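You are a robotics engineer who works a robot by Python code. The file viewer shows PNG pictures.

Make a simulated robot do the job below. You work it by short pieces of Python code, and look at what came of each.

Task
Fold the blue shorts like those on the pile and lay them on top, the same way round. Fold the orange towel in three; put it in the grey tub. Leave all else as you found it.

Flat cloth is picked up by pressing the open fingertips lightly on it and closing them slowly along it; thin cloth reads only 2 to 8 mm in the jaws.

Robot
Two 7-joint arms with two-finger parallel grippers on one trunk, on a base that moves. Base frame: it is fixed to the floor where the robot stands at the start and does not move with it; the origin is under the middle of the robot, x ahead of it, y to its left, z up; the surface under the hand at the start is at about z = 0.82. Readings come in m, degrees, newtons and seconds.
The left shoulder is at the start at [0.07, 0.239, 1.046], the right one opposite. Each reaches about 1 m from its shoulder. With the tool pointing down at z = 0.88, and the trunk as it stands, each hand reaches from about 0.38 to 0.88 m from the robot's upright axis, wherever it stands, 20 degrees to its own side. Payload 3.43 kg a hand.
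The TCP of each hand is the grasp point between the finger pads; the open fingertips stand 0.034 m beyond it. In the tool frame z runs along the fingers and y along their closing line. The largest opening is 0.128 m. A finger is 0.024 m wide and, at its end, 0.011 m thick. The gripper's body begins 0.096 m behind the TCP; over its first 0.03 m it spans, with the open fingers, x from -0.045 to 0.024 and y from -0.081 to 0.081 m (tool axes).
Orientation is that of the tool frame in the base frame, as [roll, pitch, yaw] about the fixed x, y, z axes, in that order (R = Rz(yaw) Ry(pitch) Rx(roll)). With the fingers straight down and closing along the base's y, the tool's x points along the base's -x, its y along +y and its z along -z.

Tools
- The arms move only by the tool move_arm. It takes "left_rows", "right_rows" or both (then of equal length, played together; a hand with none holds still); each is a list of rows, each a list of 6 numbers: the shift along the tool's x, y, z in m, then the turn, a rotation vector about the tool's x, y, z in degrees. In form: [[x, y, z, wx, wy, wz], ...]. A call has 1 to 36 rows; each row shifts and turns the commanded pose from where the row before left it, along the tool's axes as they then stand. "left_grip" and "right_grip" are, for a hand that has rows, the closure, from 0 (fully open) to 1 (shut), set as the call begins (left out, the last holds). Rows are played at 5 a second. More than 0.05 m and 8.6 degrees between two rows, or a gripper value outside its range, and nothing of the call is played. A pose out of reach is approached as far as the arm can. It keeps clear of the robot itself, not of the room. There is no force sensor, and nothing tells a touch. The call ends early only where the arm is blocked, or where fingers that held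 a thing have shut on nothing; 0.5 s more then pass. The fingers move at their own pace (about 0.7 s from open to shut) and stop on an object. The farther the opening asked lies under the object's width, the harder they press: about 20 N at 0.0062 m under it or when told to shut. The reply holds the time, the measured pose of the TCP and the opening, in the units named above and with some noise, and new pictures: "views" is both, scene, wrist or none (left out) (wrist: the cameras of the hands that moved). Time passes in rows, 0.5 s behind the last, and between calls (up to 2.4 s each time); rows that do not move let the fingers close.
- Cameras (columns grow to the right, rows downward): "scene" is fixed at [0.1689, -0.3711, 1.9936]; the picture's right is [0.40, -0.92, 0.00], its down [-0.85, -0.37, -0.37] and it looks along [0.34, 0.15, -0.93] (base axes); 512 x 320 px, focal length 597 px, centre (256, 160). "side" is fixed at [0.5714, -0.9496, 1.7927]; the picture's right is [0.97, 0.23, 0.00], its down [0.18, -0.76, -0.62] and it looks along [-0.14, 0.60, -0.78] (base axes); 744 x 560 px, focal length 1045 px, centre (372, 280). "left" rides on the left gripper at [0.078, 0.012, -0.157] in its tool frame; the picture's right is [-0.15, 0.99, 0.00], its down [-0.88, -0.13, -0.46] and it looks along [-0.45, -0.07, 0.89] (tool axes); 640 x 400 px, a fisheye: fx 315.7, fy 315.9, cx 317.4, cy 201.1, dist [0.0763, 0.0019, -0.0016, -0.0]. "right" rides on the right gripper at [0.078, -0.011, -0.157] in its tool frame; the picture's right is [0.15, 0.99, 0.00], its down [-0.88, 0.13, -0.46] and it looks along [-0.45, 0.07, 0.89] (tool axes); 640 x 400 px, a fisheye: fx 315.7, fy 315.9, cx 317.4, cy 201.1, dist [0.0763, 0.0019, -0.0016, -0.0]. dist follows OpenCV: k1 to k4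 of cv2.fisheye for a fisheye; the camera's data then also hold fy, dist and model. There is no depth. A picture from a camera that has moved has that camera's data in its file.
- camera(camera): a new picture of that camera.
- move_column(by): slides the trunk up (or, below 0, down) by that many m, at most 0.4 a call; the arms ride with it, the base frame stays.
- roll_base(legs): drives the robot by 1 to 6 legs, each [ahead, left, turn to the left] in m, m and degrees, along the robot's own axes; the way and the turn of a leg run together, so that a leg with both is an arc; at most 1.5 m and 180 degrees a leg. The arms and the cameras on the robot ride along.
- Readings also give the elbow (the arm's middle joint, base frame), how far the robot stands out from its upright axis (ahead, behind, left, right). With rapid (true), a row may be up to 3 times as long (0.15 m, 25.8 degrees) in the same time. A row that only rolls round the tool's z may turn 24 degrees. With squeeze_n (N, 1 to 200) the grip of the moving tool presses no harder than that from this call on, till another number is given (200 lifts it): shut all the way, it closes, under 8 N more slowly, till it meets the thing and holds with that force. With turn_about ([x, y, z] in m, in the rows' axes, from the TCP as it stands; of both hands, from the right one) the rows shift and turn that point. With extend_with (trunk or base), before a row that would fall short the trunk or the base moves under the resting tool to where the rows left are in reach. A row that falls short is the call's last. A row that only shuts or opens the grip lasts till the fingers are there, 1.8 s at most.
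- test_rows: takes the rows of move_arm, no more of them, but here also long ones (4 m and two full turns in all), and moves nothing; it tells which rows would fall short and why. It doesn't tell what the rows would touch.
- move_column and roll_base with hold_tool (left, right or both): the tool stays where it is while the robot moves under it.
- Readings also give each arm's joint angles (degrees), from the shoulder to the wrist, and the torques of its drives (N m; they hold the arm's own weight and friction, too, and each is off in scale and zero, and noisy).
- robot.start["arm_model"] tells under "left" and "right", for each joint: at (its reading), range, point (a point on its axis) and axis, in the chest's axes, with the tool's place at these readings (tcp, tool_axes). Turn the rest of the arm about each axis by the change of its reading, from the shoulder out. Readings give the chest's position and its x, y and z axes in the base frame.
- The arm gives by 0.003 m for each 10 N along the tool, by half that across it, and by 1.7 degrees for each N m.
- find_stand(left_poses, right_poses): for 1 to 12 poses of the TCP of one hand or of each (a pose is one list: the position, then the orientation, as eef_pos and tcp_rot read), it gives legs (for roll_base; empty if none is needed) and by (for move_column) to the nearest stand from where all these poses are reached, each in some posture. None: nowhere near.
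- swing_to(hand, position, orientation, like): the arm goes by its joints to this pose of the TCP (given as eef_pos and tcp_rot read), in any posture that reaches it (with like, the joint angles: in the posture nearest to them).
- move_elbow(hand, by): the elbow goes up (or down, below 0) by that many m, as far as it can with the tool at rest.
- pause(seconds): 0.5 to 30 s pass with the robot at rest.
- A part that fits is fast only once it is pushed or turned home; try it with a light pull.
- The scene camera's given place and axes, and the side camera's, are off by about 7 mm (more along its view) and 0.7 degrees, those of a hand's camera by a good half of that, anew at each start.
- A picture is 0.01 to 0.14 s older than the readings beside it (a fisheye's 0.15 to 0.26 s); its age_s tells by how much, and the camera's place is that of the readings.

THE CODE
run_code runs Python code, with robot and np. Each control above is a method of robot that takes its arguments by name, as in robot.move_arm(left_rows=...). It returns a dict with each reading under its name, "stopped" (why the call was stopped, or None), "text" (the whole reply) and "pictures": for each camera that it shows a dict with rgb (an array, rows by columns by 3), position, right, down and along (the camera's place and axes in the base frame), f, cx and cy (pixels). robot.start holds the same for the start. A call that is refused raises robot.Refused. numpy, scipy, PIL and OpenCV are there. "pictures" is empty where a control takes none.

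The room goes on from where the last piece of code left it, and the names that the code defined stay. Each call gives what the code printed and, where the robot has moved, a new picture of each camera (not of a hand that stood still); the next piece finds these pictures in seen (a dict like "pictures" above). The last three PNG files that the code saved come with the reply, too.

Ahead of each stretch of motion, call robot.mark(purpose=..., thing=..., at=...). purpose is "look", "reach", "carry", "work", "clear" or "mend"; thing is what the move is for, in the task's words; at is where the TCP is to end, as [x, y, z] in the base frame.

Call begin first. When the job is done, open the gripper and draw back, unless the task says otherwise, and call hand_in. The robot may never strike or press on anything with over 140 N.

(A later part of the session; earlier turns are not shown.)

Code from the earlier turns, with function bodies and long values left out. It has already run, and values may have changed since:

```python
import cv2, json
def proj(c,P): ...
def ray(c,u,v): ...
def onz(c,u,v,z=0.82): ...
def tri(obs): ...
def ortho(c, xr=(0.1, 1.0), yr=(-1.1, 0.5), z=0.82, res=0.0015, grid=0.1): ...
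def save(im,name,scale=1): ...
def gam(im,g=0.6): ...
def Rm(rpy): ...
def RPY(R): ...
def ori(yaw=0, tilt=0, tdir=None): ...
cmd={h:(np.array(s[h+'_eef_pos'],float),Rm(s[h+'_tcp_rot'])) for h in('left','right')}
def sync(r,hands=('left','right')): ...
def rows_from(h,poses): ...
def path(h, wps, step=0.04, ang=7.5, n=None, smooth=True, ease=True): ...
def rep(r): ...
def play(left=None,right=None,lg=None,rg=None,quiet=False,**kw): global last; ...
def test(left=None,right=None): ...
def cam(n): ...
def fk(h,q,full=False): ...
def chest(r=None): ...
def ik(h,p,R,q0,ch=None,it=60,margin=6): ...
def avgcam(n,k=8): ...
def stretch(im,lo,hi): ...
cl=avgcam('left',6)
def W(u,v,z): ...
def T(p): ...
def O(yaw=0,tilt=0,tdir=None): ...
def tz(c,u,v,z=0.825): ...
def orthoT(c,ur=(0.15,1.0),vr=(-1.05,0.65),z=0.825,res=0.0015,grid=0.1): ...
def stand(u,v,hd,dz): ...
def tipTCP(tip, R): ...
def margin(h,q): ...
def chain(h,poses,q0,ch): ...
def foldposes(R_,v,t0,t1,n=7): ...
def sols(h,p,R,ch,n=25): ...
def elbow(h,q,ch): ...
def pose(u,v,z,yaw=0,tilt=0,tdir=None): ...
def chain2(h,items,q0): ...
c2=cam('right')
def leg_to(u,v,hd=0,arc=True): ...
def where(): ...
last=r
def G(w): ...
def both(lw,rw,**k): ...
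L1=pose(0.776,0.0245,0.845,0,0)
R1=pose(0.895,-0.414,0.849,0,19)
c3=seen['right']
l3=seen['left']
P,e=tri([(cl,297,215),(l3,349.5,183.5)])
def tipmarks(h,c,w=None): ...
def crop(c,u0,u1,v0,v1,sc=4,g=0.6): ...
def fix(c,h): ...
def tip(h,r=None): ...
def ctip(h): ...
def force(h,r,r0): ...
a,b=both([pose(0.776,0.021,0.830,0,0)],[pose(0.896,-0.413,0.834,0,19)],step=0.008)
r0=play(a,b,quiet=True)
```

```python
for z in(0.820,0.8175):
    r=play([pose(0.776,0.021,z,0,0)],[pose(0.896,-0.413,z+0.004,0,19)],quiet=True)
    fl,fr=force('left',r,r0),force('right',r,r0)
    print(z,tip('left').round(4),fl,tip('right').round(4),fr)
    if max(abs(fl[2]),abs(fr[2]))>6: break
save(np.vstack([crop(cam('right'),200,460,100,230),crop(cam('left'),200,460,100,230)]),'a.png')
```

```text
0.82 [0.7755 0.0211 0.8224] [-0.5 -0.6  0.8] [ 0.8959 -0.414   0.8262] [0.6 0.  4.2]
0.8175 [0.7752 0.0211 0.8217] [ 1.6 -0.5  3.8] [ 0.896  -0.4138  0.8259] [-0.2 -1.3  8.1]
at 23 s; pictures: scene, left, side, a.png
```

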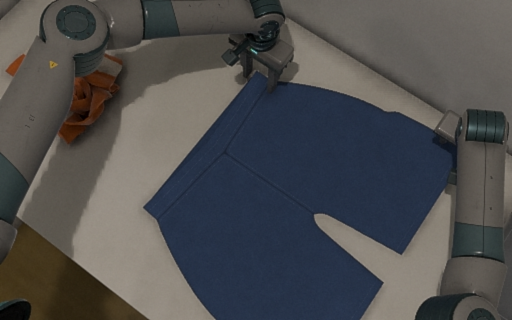

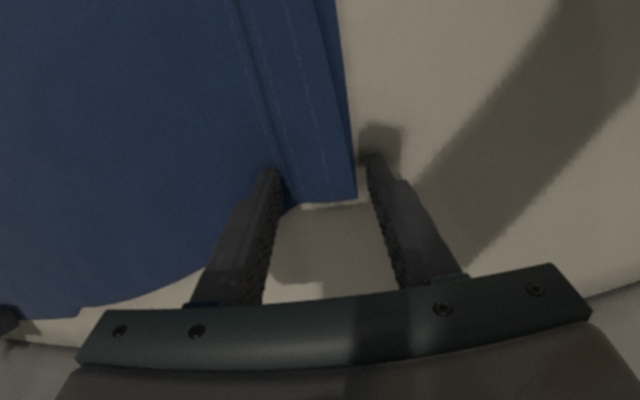

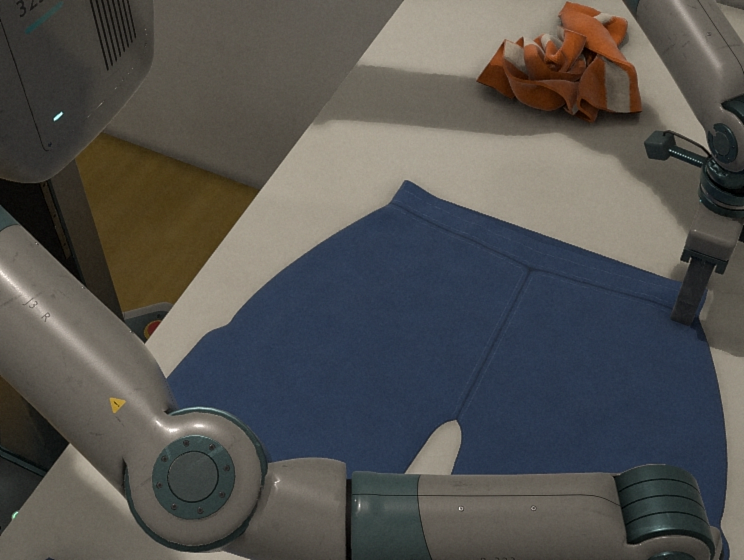

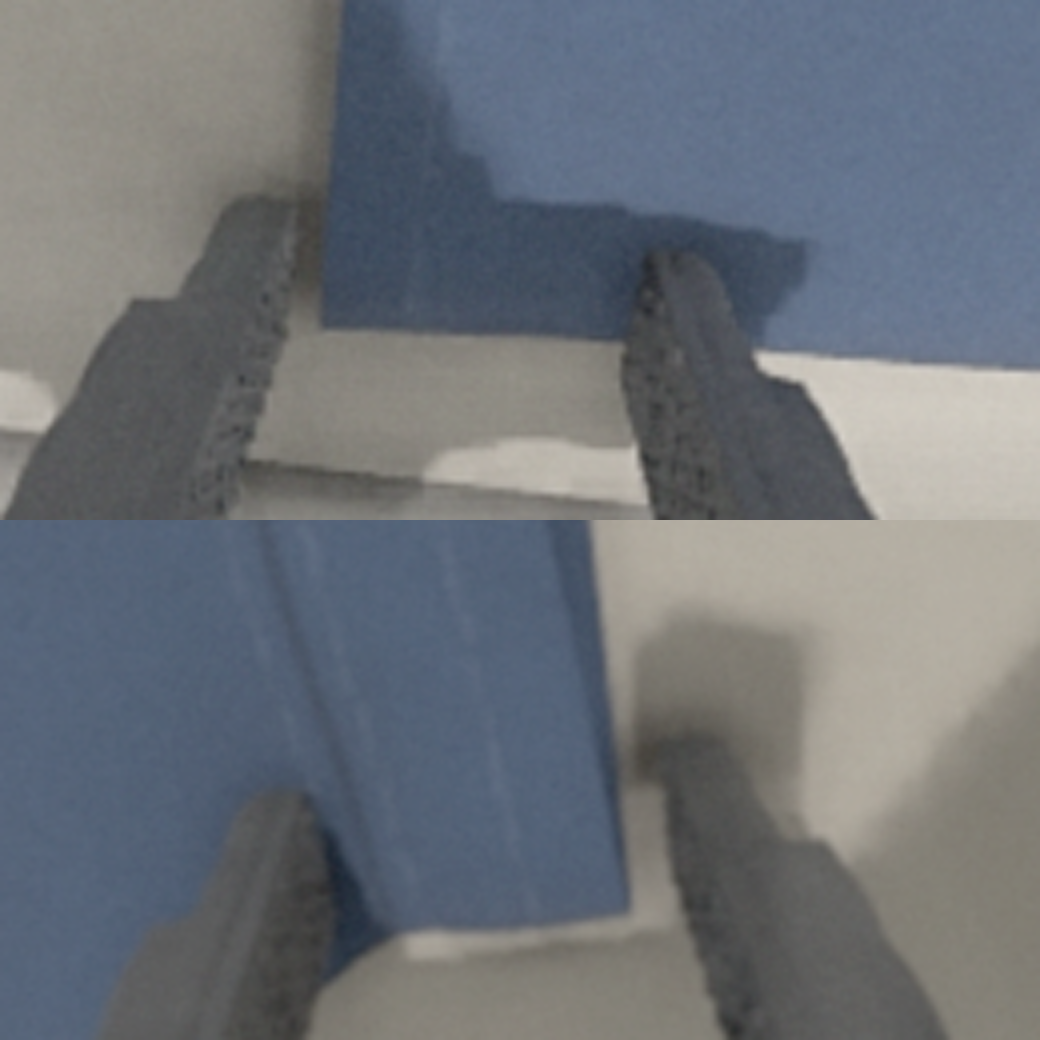

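```python
robot.mark(purpose='work',thing='blue shorts: pinch the far waist and hem corners',at=pose(0.896,-0.39,0.822,0,19)[0].tolist())
def snap(name='a.png',hs=('right','left')):
    save(np.vstack([crop(cam(h),190,450,90,240) for h in hs]),name)
for w in(0.045,0.035,0.025):
    d=(0.055-w)/2*0.8
    r=play([pose(0.776,0.021-d,0.8175,0,0)],[pose(0.896,-0.413+d,0.8225,0,19)],G(w),G(w),quiet=True)
    print(w,r['left_grip_width'],r['right_grip_width'],tip('left').round(4),force('left',r,r0),tip('right').round(4),force('right',r,r0))
snap()
```

```text
0.045 0.0443 0.0445 [0.7754 0.017  0.8215] [2.2 0.9 3.7] [ 0.896  -0.4105  0.826 ] [-1.2 -1.3  7.6]
0.035 0.0342 0.0342 [0.7752 0.013  0.8215] [1.7 0.6 4.3] [ 0.8961 -0.407   0.8259] [-1.6 -2.   6.7]
0.025 0.0241 0.0239 [0.7752 0.0091 0.8215] [3.2 1.  2.5] [ 0.896  -0.4022  0.826 ] [-0.8 -2.2  7.3]
at 26 s; pictures: scene, right, left, side, a.png
```

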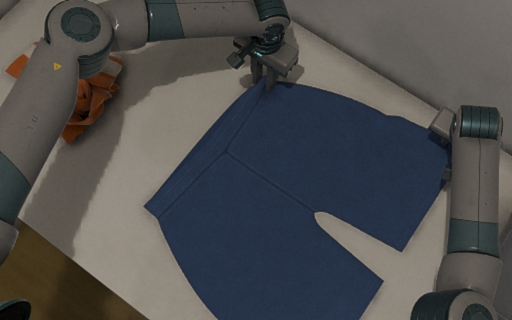

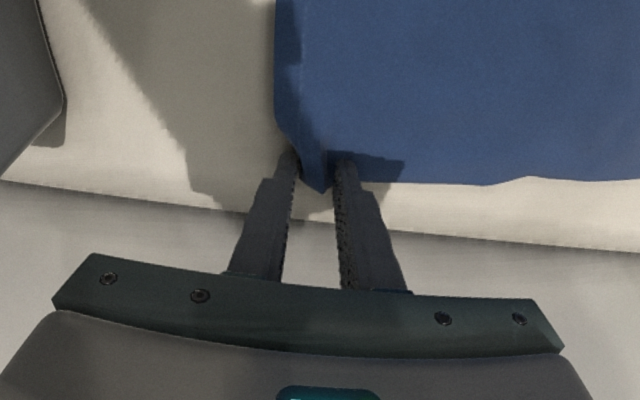

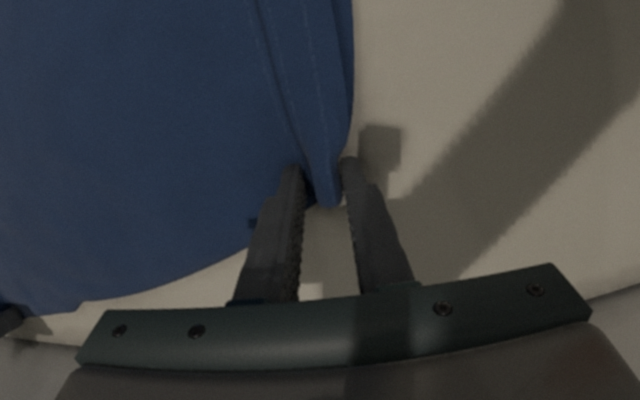

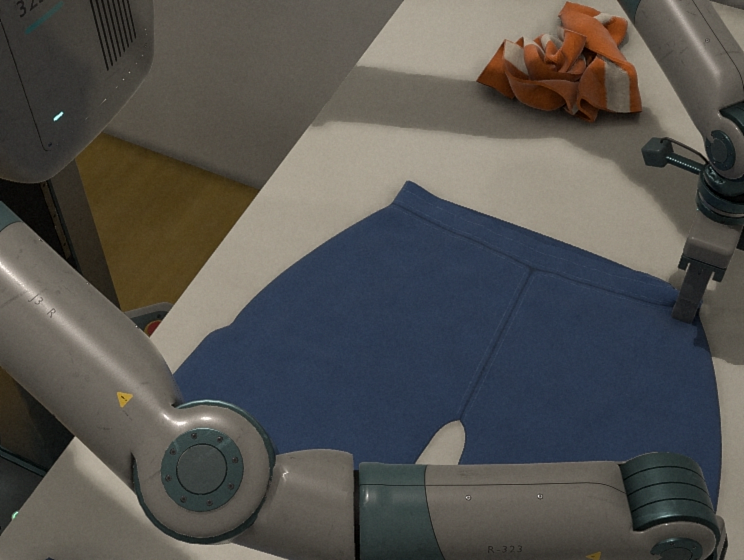

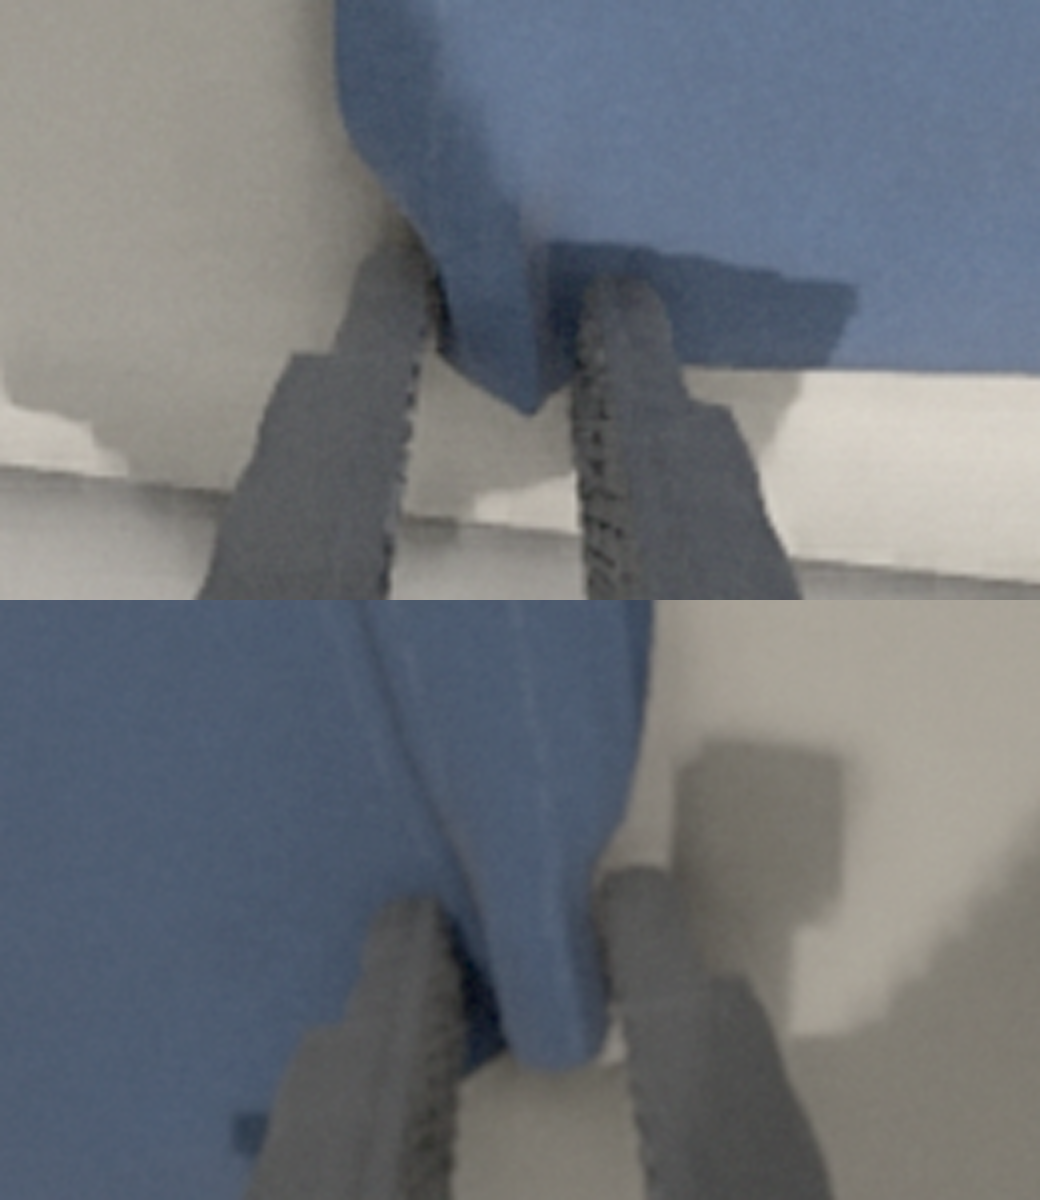

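```python
for w,d in((0.015,0.016),(0.0,0.019)):
    r=play([pose(0.776,0.021-d,0.8185,0,0)],[pose(0.896,-0.413+d,0.8235,0,19)],G(w),G(w),quiet=True)
    print(w,r['left_grip_width'],r['right_grip_width'])
robot.mark(purpose='work',thing='blue shorts: fold the far leg onto the near leg',at=pose(0.30,-0.39,0.835,0,45)[0].tolist())
a,b=both([pose(0.768,0.002,0.86,0,2),pose(0.755,0.002,0.89,0,6)],[pose(0.885,-0.394,0.87,0,19),pose(0.86,-0.394,0.925,0,20)],step=0.02)
r=play(a,b); where(); snap()
```

```text
0.015 0.0155 0.0141
0.0 0.0122 0.0042
t 29.7 stopped None
left [0.7331, -0.1605, 0.9247] [-179.8, 6.0, 167.6] w 0.0122 q [96.5, 28.2, -110.3, 79.2, 94.2, -70.0, 50.2] elb [0.518, 0.116, 1.25] tq [30.61, 1.67, 8.53, -3.28, 0.12, -0.4, -0.43]
right [0.7422, -0.5693, 0.9565] [-180.0, 20.1, 167.3] w 0.0042 q [76.1, 24.8, -67.5, 68.1, 59.0, -84.3, 38.8] elb [0.345, -0.672, 1.133] tq [29.53, 2.51, 9.11, 2.58, -0.36, 0.25, -0.03]
base [-0.0239, -0.1929, -12.5] chest [-0.0154, -0.1906, 1.2166]
base T [ 0.018 -0.194  0.   ] 0.0
left tip [0.754  0.0019 0.8909] cmdtip [0.755 0.002 0.89 ] w 0.0122 elb [0.48 0.23 1.25]
right tip [ 0.8595 -0.3952  0.9246] cmdtip [ 0.86  -0.394  0.925] w 0.0042 elb [ 0.48 -0.58  1.13]
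at 30 s; pictures: scene, right, left, side, a.png
```

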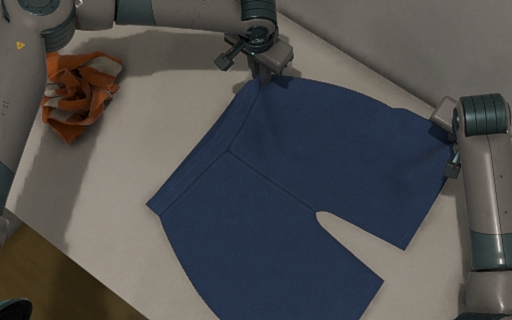

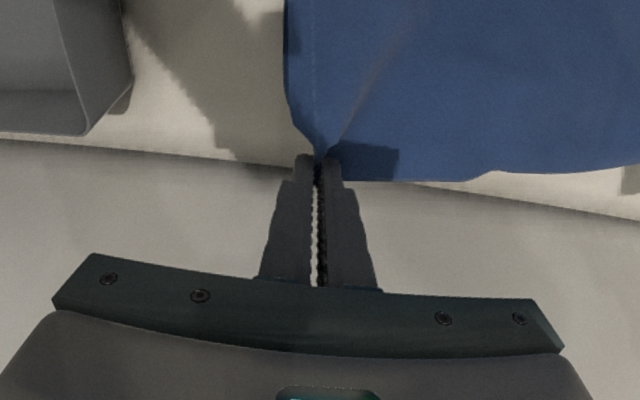

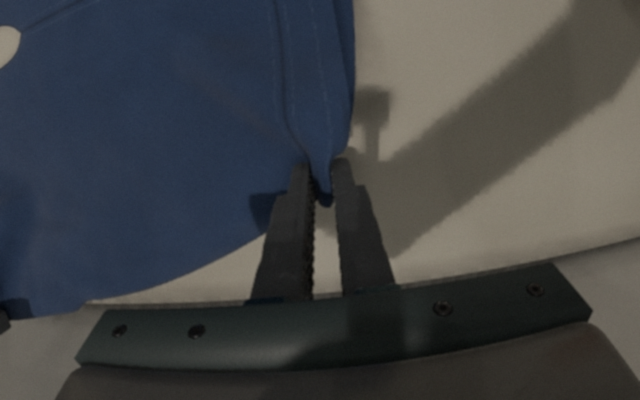

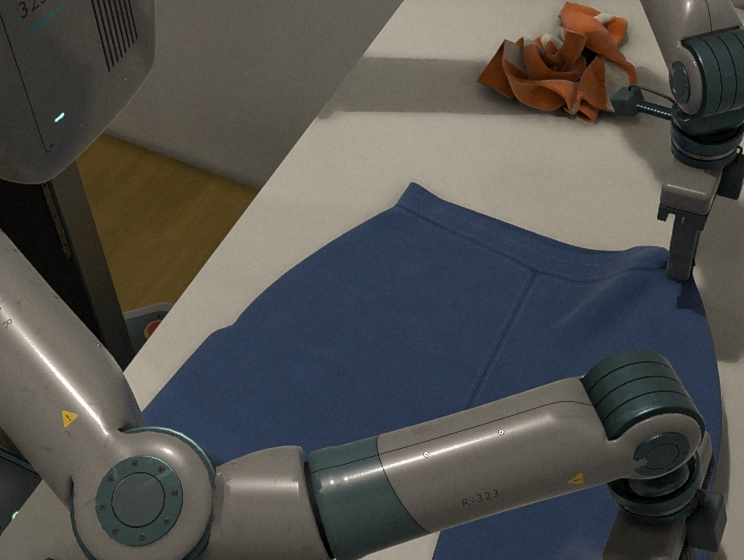

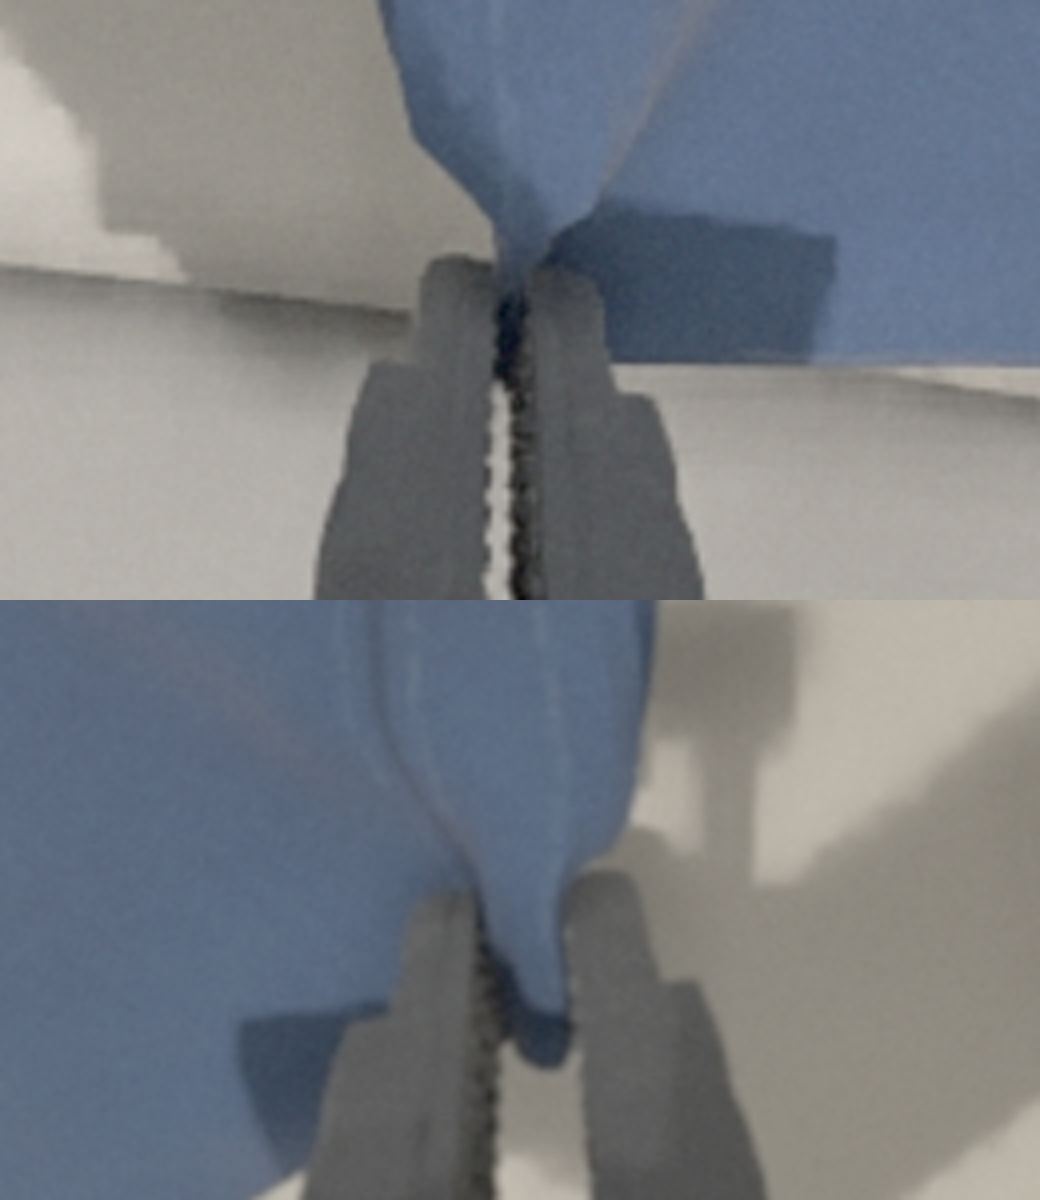

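```python
a,b=both([pose(0.735,0.002,0.935,0,20),pose(0.705,0.002,0.968,0,36)],[pose(0.805,-0.394,1.02,0,32),pose(0.705,-0.394,1.09,0,44)],step=0.025,ang=5)
print(len(a),test(a,b))
r=play(a,b); where()
```

```text
10 every row is in reach
t 32.5 stopped None
left [0.6686, -0.1467, 0.9968] [179.9, 35.8, 167.4] w 0.012 q [104.6, 40.2, -113.8, 118.3, 55.2, -67.2, 88.9] elb [0.484, 0.204, 1.291] tq [24.46, 1.28, 8.4, -2.43, -0.21, -0.45, -0.42]
right [0.5796, -0.5334, 1.1132] [179.9, 44.0, 167.4] w 0.0042 q [79.1, 42.9, -63.7, 123.2, 49.9, -97.0, 68.4] elb [0.259, -0.773, 1.168] tq [22.1, 3.56, 10.22, 0.66, -0.81, 0.22, -0.08]
base [-0.0239, -0.1929, -12.5] chest [-0.0165, -0.1906, 1.2166]
base T [ 0.018 -0.194  0.   ] 0.0
left tip [0.7044 0.0015 0.9692] cmdtip [0.705 0.002 0.968] w 0.012 elb [0.43 0.3  1.29]
right tip [ 0.7049 -0.3953  1.0887] cmdtip [ 0.705 -0.394  1.09 ] w 0.0042 elb [ 0.42 -0.7   1.17]
at 33 s; pictures: scene, right, left, side
```

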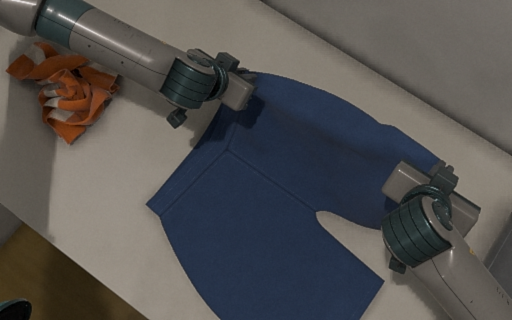

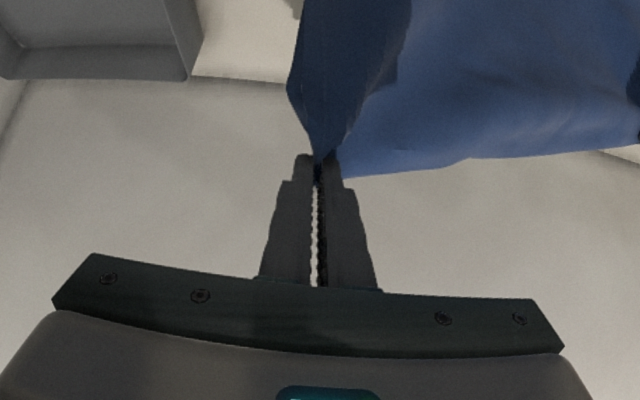

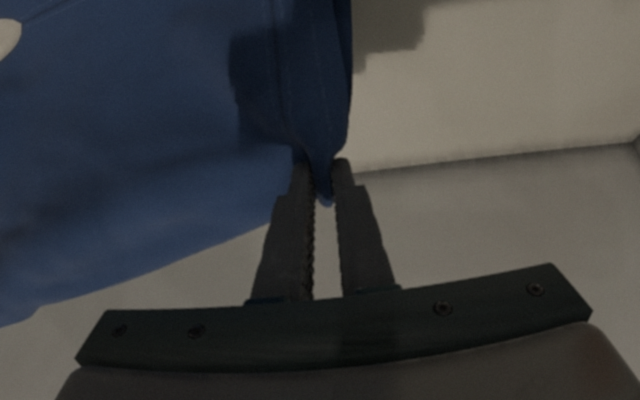

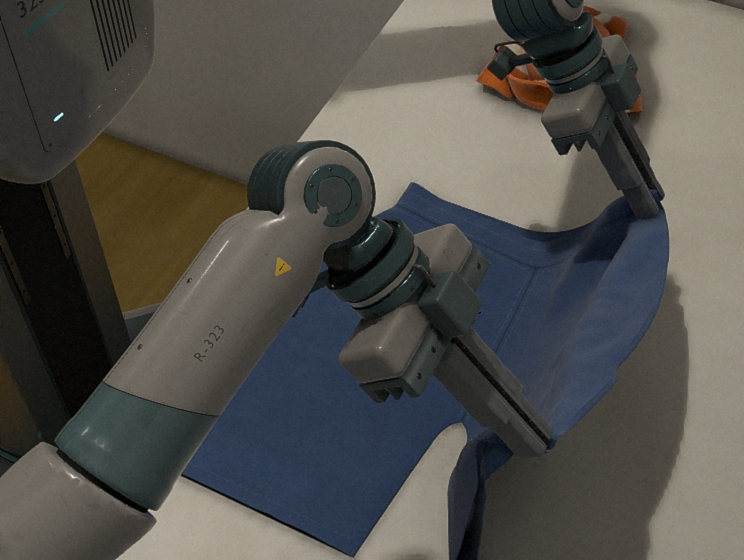

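```python
r=robot.roll_base(legs=[[-0.21,0,0]]); last=r; sync(r); rep(r); where()
```

```text
t 37.0 stopped None
left [0.4627, -0.1013, 0.9961] [-180.0, 36.0, 167.5] w 0.012 q [104.4, 40.3, -113.7, 118.5, 54.8, -67.2, 89.1] elb [0.278, 0.25, 1.29] tq [25.55, 0.83, 8.67, -2.01, -0.19, -0.55, -0.45]
right [0.3741, -0.4878, 1.1125] [179.9, 44.0, 167.4] w 0.0042 q [79.1, 42.9, -63.7, 123.2, 49.9, -97.0, 68.4] elb [0.053, -0.728, 1.168] tq [22.72, 2.96, 9.52, 0.72, -0.78, 0.19, 0.01]
base [-0.2282, -0.1434, -12.5] chest [-0.2222, -0.145, 1.2165]
base T [-0.192 -0.189  0.   ] 0.0
left tip [0.4936 0.0012 0.9686] cmdtip [0.4936 0.0012 0.9686] w 0.012 elb [0.22 0.3  1.29]
right tip [ 0.4944 -0.3952  1.088 ] cmdtip [ 0.4944 -0.3952  1.088 ] w 0.0042 elb [ 0.21 -0.7   1.17]
at 37 s; pictures: scene, right, left, side
```

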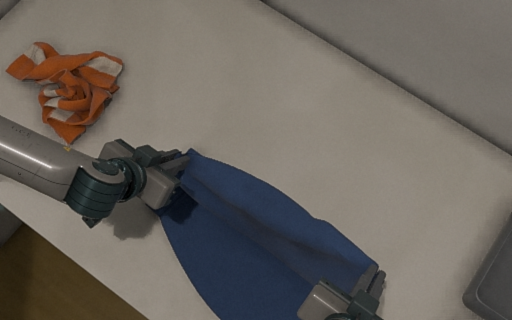

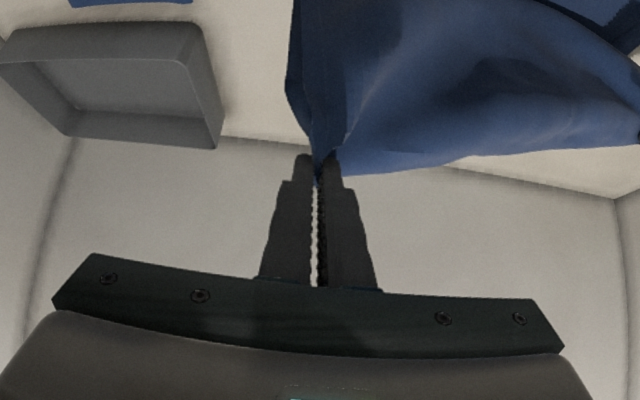

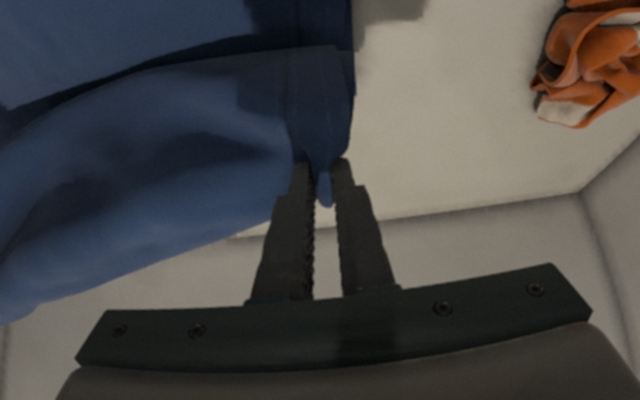

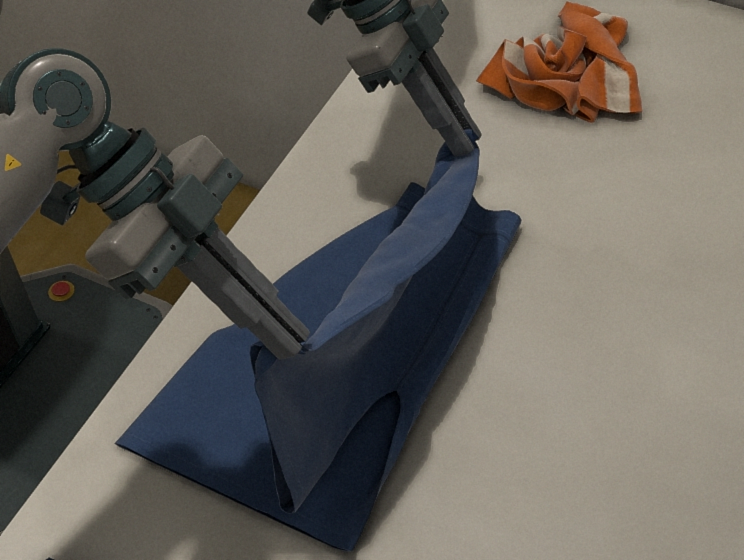

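```python
cs=avgcam('side',4); c4=seen['right']; l4=seen['left']
save(crop(cs,180,560,110,560,2.6,0.5),'a.png')
def onv(c,u,v,vv):
    D=T(ray(c,u,v)); p=T(c['position']); return (p+D*(vv-p[1])/D[1]).round(3)
print('inner hem top leg',tz(cs,292,510,0.83),onv(cs,292,510,-0.43))
print('inner hem low leg',tz(cs,353,551),'outer',tz(cs,115,443),'waistN',tz(cs,411,182))
print('crease waist',onv(cs,520,215,0.045),'crotch',onv(cs,398,393,-0.245))
print('hem pts',[onv(cs,*p,-0.43) for p in[(251,347),(256,385),(270,430),(280,500)]])
print('waist pts',[onv(cs,*p,0.04) for p in[(446,141),(428,183),(475,200),(495,210)]])
```

```text
inner hem top leg [ 0.4879 -0.416   0.83  ] [ 0.498 -0.43   0.865]
inner hem low leg [ 0.5611 -0.4265  0.825 ] outer [ 0.2823 -0.4274  0.825 ] waistN [0.4065 0.052  0.825 ]
crease waist [0.555 0.045 0.841] crotch [ 0.526 -0.245  0.83 ]
hem pts [array([ 0.48 , -0.43 ,  1.129]), array([ 0.479, -0.43 ,  1.074]), array([ 0.486, -0.43 ,  1.008]), array([ 0.485, -0.43 ,  0.875])]
waist pts [array([0.454, 0.04 , 0.928]), array([0.434, 0.04 , 0.847]), array([0.498, 0.04 , 0.846]), array([0.525, 0.04 , 0.84 ])]
at 38 s; pictures: a.png
```

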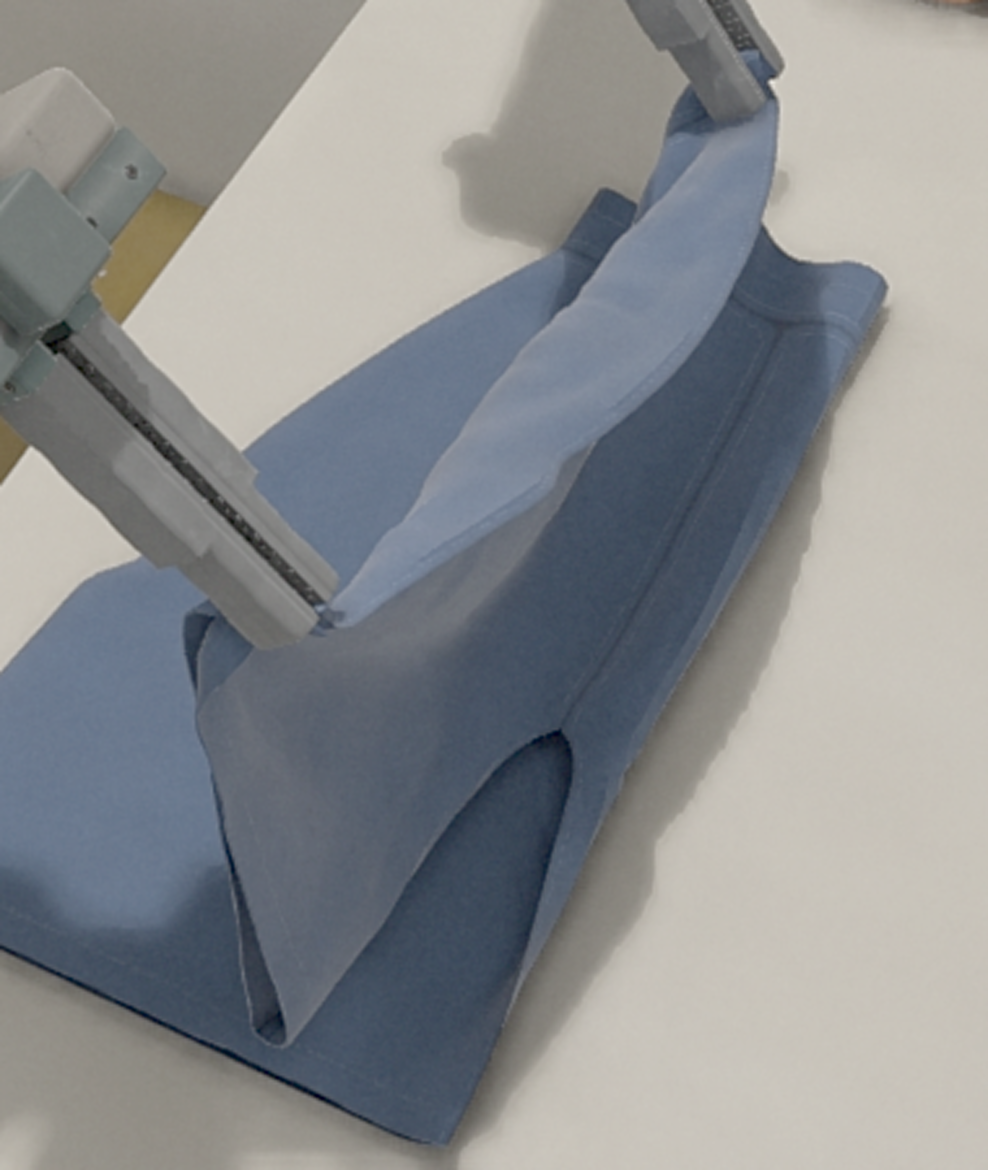

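```python
robot.mark(purpose='mend',thing='blue shorts: bring the crease back onto the centre seam',at=pose(0.61,-0.392,1.11,0,85)[0].tolist())
a,b=both([pose(0.55,0.002,0.99,0,58),pose(0.625,0.002,1.0,0,80)],[pose(0.55,-0.392,1.11,0,65),pose(0.615,-0.392,1.118,0,88)],step=0.02,ang=5)
print(len(a),test(a,b))
B=chest()
chain2('right',[(b[-1],B),(pose(0.45,-0.39,1.04,0,90),B),(pose(0.36,-0.39,0.96,0,90),B),(pose(0.31,-0.39,0.88,0,90),B)],last['right_joint angles'])
chain2('left',[(a[-1],B),(pose(0.50,0,0.96,0,80),B),(pose(0.43,0,0.885,0,75),B)],last['left_joint angles'])
```

```text
9 every row is in reach
    right [ 0.58 -0.39  1.12] err 0.0 0.0 q [ 64.  42. -69. 115. -10. -69.  78.] m 29 elb [ 0.19 -0.69  1.08]
    right [ 0.42 -0.39  1.04] err 0.0 0.0 q [ 47.  47. -75. 137. -31. -84.  82.] m 7 elb [ 0.12 -0.72  1.01]
    right [ 0.33 -0.39  0.96] err 0.0 0.0 q [ 33.  48. -83. 140. -51. -87.  86.] m 4 elb [ 0.05 -0.73  0.96]
    right [ 0.28 -0.39  0.88] err 0.0 0.0 q [ 24.  48. -88. 133. -65. -87.  94.] m 11 elb [ 0.01 -0.72  0.93]
    left [0.59 0.   1.01] err 0.0 0.0 q [  88.   37. -114.  108.   -8.  -71.  112.] m 33 elb [0.24 0.29 1.19]
    left [ 0.47 -0.    0.97] err 0.0 0.0 q [  81.   40. -118.  126.  -17.  -89.  113.] m 18 elb [0.22 0.31 1.15]
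    left [ 0.4  -0.    0.89] err 0.0 0.0 q [  69.   41. -117.  130.  -23.  -94.  110.] m 14 elb [0.19 0.31 1.08]
at 38 s; pictures: scene, side
```

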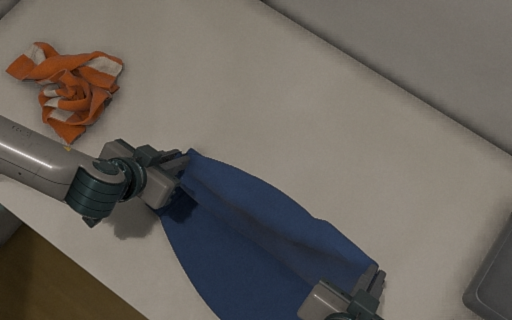

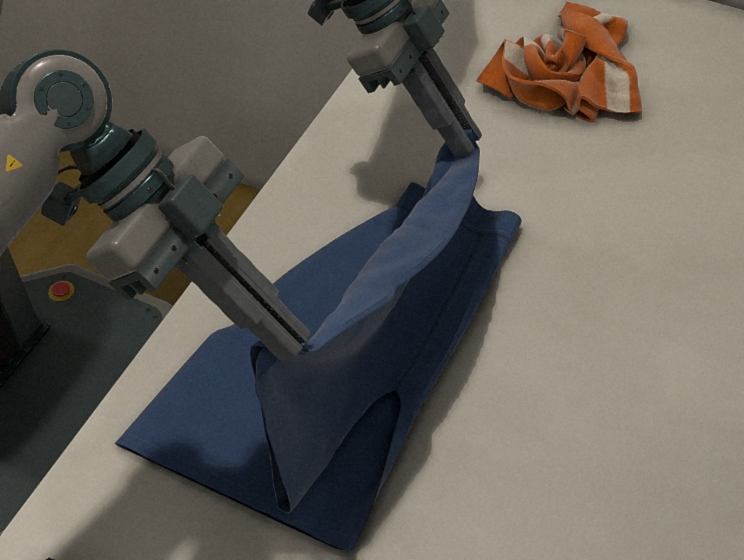

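```python
r=play(a,b); where()
```

```text
t 40.5 stopped None
left [0.5766, -0.1259, 1.006] [-178.7, 80.1, 168.8] w 0.012 q [87.7, 37.4, -114.3, 108.5, -7.9, -71.3, 112.1] elb [0.293, 0.229, 1.19] tq [26.07, 2.32, 9.16, -0.87, -0.54, -0.7, -0.43]
right [0.4817, -0.5084, 1.1197] [-174.3, 88.1, 173.3] w 0.0042 q [64.8, 41.9, -70.4, 115.4, -10.5, -69.5, 78.8] elb [0.036, -0.717, 1.083] tq [22.34, 4.18, 10.11, 1.9, -1.33, 0.29, 0.06]
base [-0.2281, -0.1434, -12.5] chest [-0.2226, -0.145, 1.2168]
base T [-0.192 -0.189  0.   ] 0.0
left tip [0.6237 0.0019 1.0002] cmdtip [0.625 0.002 1.   ] w 0.012 elb [0.24 0.29 1.19]
right tip [ 0.6143 -0.392   1.1186] cmdtip [ 0.615 -0.392  1.118] w 0.0042 elb [ 0.19 -0.69  1.08]
at 41 s; pictures: scene, right, left, side
```

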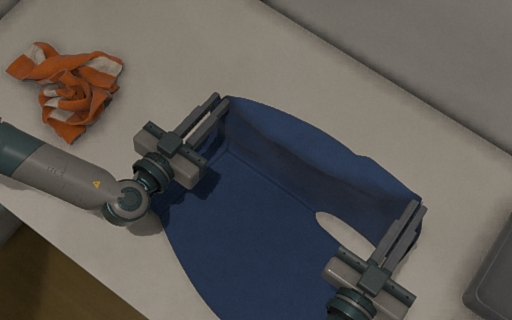

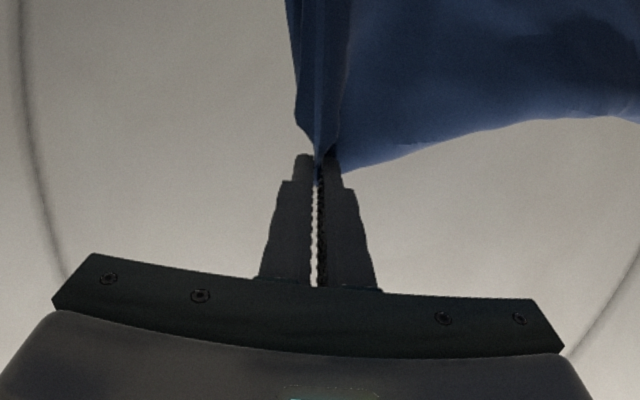

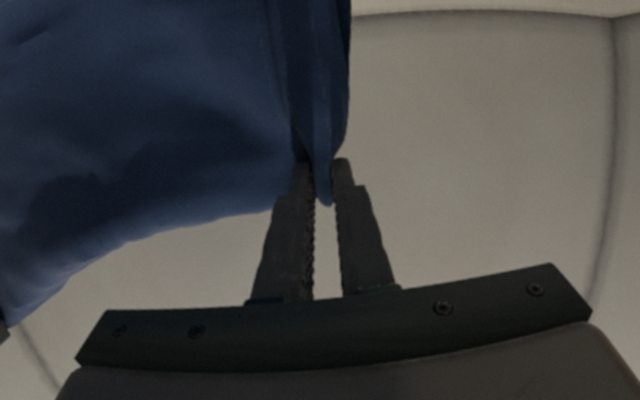

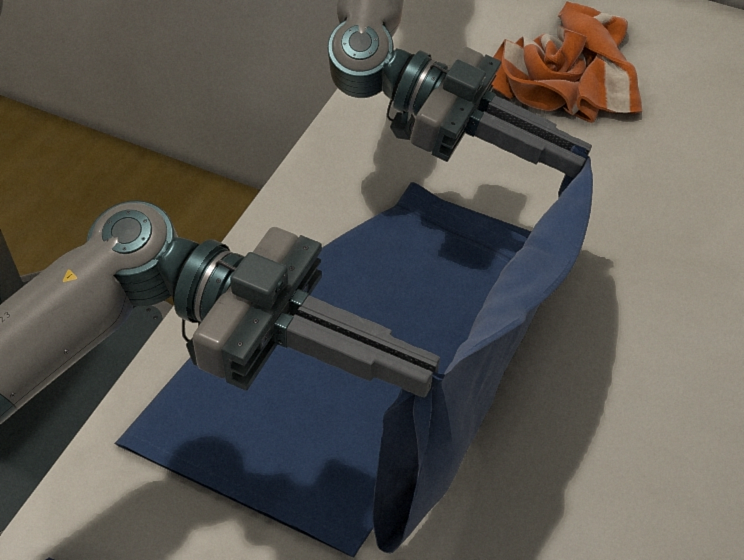

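```python
robot.mark(purpose='work',thing='blue shorts: lay the far leg on the near leg',at=pose(0.32,-0.39,0.89,0,90)[0].tolist())
a,b=both([pose(0.585,0.004,0.995,0,82),pose(0.535,0.005,0.975,0,84),pose(0.49,0.006,0.94,0,84)],[pose(0.575,-0.39,1.105,0,92),pose(0.48,-0.389,1.072,0,96),pose(0.395,-0.388,1.0,0,98)],step=0.022,ang=5)
print(len(a),test(a,b))
r=play(a,b); where()
```

```text
12 every row is in reach
t 44.7 stopped None
left [0.446, -0.0925, 0.9437] [-177.7, 84.0, 169.5] w 0.012 q [76.9, 40.9, -119.9, 124.6, -25.8, -90.6, 114.5] elb [0.27, 0.256, 1.123] tq [22.04, 4.73, 7.48, 3.8, -0.47, -0.87, -0.38]
right [0.2678, -0.4571, 0.9957] [-1.2, 82.2, -13.8] w 0.0042 q [37.1, 47.4, -81.3, 136.7, -54.5, -84.7, 87.2] elb [-0.086, -0.721, 0.969] tq [12.79, 8.77, 6.07, 5.26, -1.31, -0.03, -0.05]
base [-0.2281, -0.1434, -12.5] chest [-0.2238, -0.1447, 1.2164]
base T [-0.192 -0.189  0.   ] 0.0
left tip [0.4893 0.006  0.9401] cmdtip [0.49  0.006 0.94 ] w 0.012 elb [0.21 0.31 1.12]
right tip [ 0.3941 -0.3884  1.0003] cmdtip [ 0.395 -0.388  1.   ] w 0.0042 elb [ 0.07 -0.72  0.97]
at 45 s; pictures: scene, right, left, side
```

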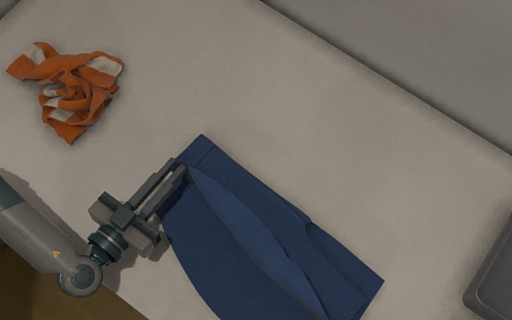

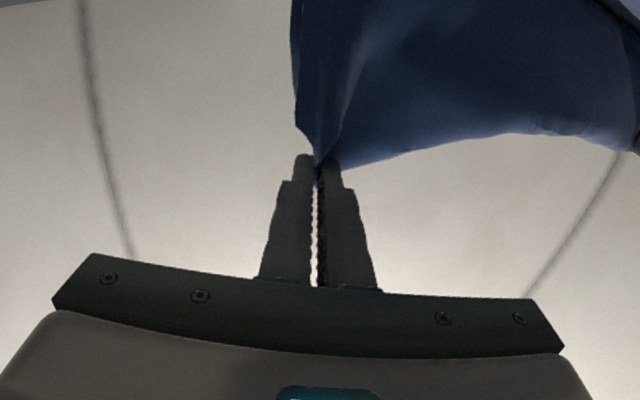

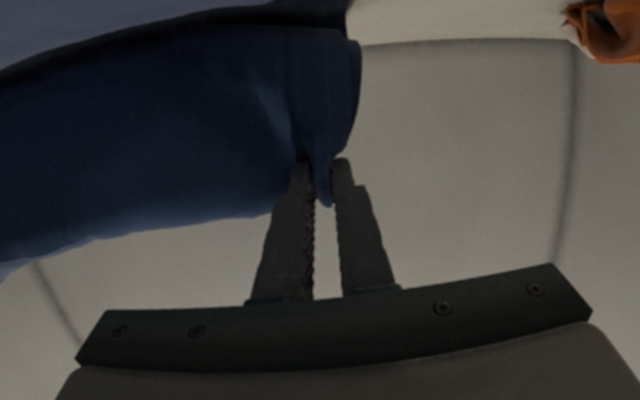

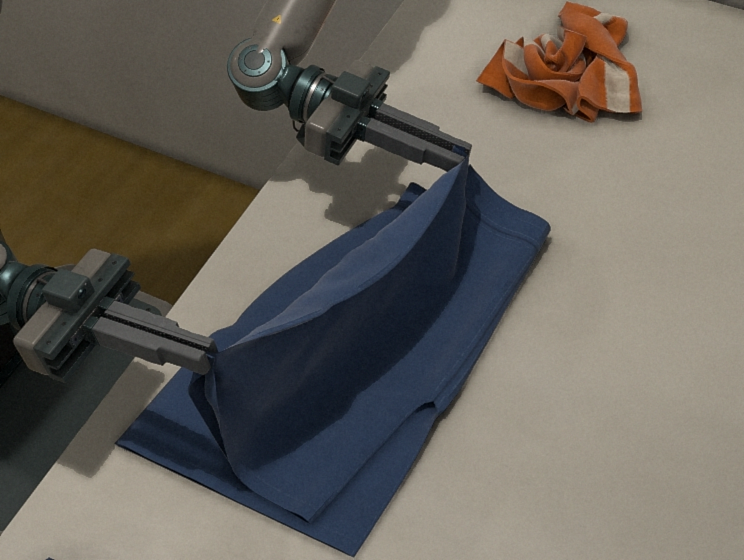

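```python
c=seen['side']
print('nose waist',tz(c,549,228,0.835),'crotch',tz(c,435,403,0.838),'top inner hem',tz(c,309,521,0.83),'low inner',tz(c,354,555))
robot.mark(purpose='mend',thing='blue shorts: re-lay the top leg so its edges meet',at=pose(0.47,-0.39,0.99,0,98)[0].tolist())
a,b=both([pose(0.56,0.004,0.98,0,83),pose(0.625,0.003,0.998,0,83)],[pose(0.51,-0.39,1.08,0,97),pose(0.615,-0.392,1.115,0,97)],step=0.025,ang=5)
r=play(a,b,quiet=True)
a,b=both([pose(0.618,0.004,0.98,0,83),pose(0.59,0.005,0.962,0,83),pose(0.548,0.006,0.938,0,83)],[pose(0.605,-0.394,1.085,0,98),pose(0.55,-0.394,1.045,0,99),pose(0.475,-0.394,0.99,0,100)],step=0.018,ang=5)
print(len(a),test(a,b))
r=play(a,b); where()
```

```text
nose waist [0.5933 0.0458 0.835 ] crotch [ 0.5684 -0.244   0.838 ] top inner hem [ 0.5088 -0.4191  0.83  ] low inner [ 0.5638 -0.4298  0.825 ]
11 every row is in reach
t 50.9 stopped None
left [0.5028, -0.1053, 0.9414] [179.1, 83.1, 166.7] w 0.012 q [78.9, 39.0, -118.1, 115.7, -21.4, -82.5, 115.9] elb [0.2791, 0.242, 1.135] tq [24.91, 3.83, 8.1, 1.52, -0.39, -0.95, -0.42]
right [0.3447, -0.4799, 0.9849] [0.0, 80.2, -12.3] w 0.0042 q [40.6, 45.6, -77.6, 123.9, -52.0, -75.4, 94.2] elb [-0.063, -0.716, 0.977] tq [15.37, 9.22, 7.76, 4.71, -1.22, -0.12, 0.06]
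base [-0.2281, -0.1434, -12.5] chest [-0.2233, -0.1448, 1.2173]
base T [-0.192 -0.189  0.   ] 0.0
left tip [0.5474 0.0061 0.9373] cmdtip [0.548 0.006 0.938] w 0.012 elb [0.22 0.3  1.14]
right tip [ 0.4739 -0.3938  0.9907] cmdtip [ 0.475 -0.394  0.99 ] w 0.0042 elb [ 0.09 -0.71  0.98]
at 51 s; pictures: scene, right, left, side
```

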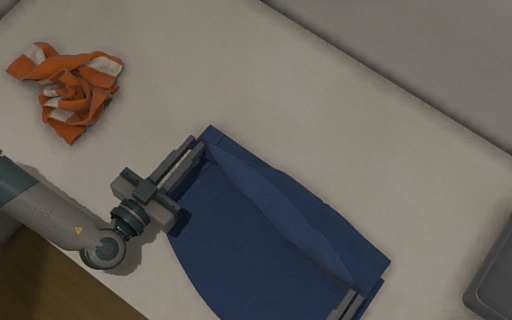

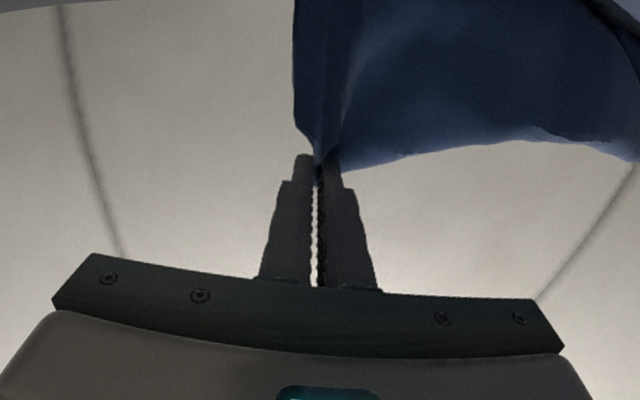

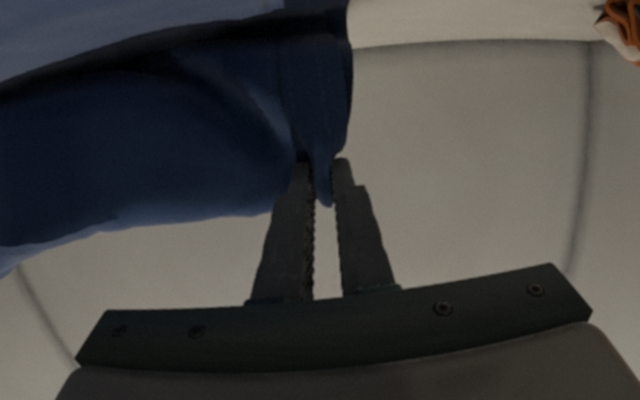

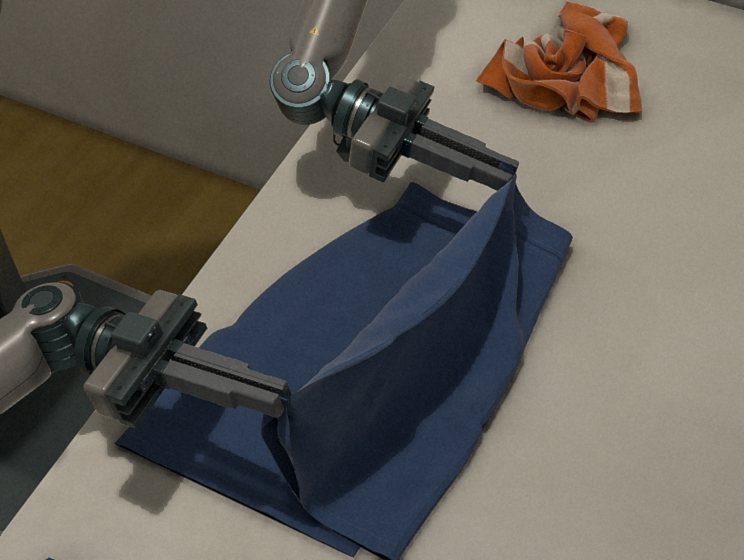

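```python
import itertools
def boxpts(xr,yr,zr,n=3): return np.array(list(itertools.product(np.linspace(*xr,n),np.linspace(*yr,n),np.linspace(*zr,n))))
def handpts(h,w=0.02):
    sy=0.012 if h=='left' else -0.011
    return {'cam':boxpts((0.06,0.107),(sy-0.025,sy+0.025),(-0.195,-0.148)),
            'body':boxpts((-0.045,0.026),(-0.083,0.083),(-0.165,-0.096),4),
            'wrist':boxpts((-0.05,0.05),(-0.05,0.05),(-0.29,-0.17)),
            'finger':boxpts((-0.013,0.013),(-w/2-0.022,w/2+0.022),(-0.096,0.005),4)}
def sdbox(P,lo,hi):
    d=np.maximum(np.array(lo)-P,P-np.array(hi)); return np.linalg.norm(np.maximum(d,0),axis=1)+np.minimum(d.max(1),0)
OBS={'table':([0.234,-1,0.5],[0.95,0.62,0.82]),'wall':([0.945,-2,0],[2,2,3]),'wallR':([-1,-2,0],[2,-0.99,3]),'wallL':([-1,0.612,0],[2,2,3]),'tub':([0.585,-0.96,0.8],[0.93,-0.56,0.93])}
def clear(h,poses,w=0.02,skip=()):
    best={}
    for i,(p,R) in enumerate(poses):
        for k,pts in handpts(h,w).items():
            P=T(p+R.apply(pts))
            for o,(lo,hi) in OBS.items():
                if o in skip: continue
                d=sdbox(P,lo,hi).min()
                if d<best.get((k,o),(0.04,))[0]: best[(k,o)]=(round(float(d),3),i)
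    return best
c=seen['side']
print('nose waist',tz(c,572,235,0.835),'top inner hem',tz(c,393,561,0.828))
a,b=both([pose(0.50,0.006,0.915,0,79),pose(0.45,0.007,0.885,0,72)],[pose(0.42,-0.393,0.948,0,88),pose(0.375,-0.392,0.915,0,88),pose(0.325,-0.391,0.88,0,98)],step=0.018,ang=4)
print(len(a),test(a,b),clear('left',a),clear('right',b))
```

```text
nose waist [0.6222 0.0472 0.835 ] top inner hem [ 0.6013 -0.42    0.828 ]
11 every row is in reach {('cam', 'table'): (0.019, 10)} {('cam', 'table'): (0.022, 4), ('body', 'table'): (0.038, 10), ('finger', 'table'): (0.034, 10)}
at 51 s; pictures: scene, side
```

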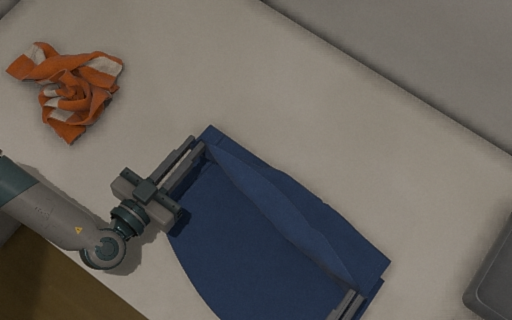

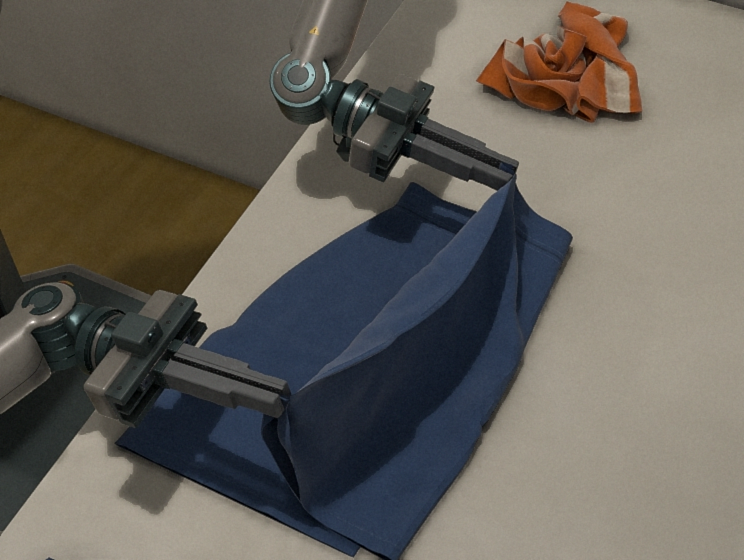

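```python
robot.mark(purpose='work',thing='blue shorts: lay the top leg down',at=b[-1][0].tolist())
r=play(a,b); where()
save(crop(cam('side'),60,620,130,560,2,0.55),'a.png')
```

```text
t 54.2 stopped None
left [0.4085, -0.0831, 0.8952] [-179.1, 71.9, 168.3] w 0.012 q [75.5, 41.5, -120.6, 128.7, -16.6, -89.8, 113.7] elb [0.266, 0.261, 1.116] tq [22.01, 4.77, 7.24, 4.21, -0.45, -1.08, -0.44]
right [0.199, -0.4446, 0.8758] [-1.5, 82.0, -13.7] w 0.0042 q [23.3, 46.5, -87.5, 126.1, -73.6, -85.1, 99.3] elb [-0.149, -0.701, 0.924] tq [8.39, 9.43, 5.08, 6.16, -1.21, -0.48, -0.05]
base [-0.2281, -0.1434, -12.5] chest [-0.2242, -0.1446, 1.2161]
base T [-0.192 -0.189  0.   ] 0.0
left tip [0.4491 0.0072 0.8846] cmdtip [0.45  0.007 0.885] w 0.012 elb [0.2  0.31 1.12]
right tip [ 0.3242 -0.3908  0.8805] cmdtip [ 0.325 -0.391  0.88 ] w 0.0042 elb [ 0.01 -0.72  0.92]
at 54 s; pictures: scene, right, left, side, a.png
```

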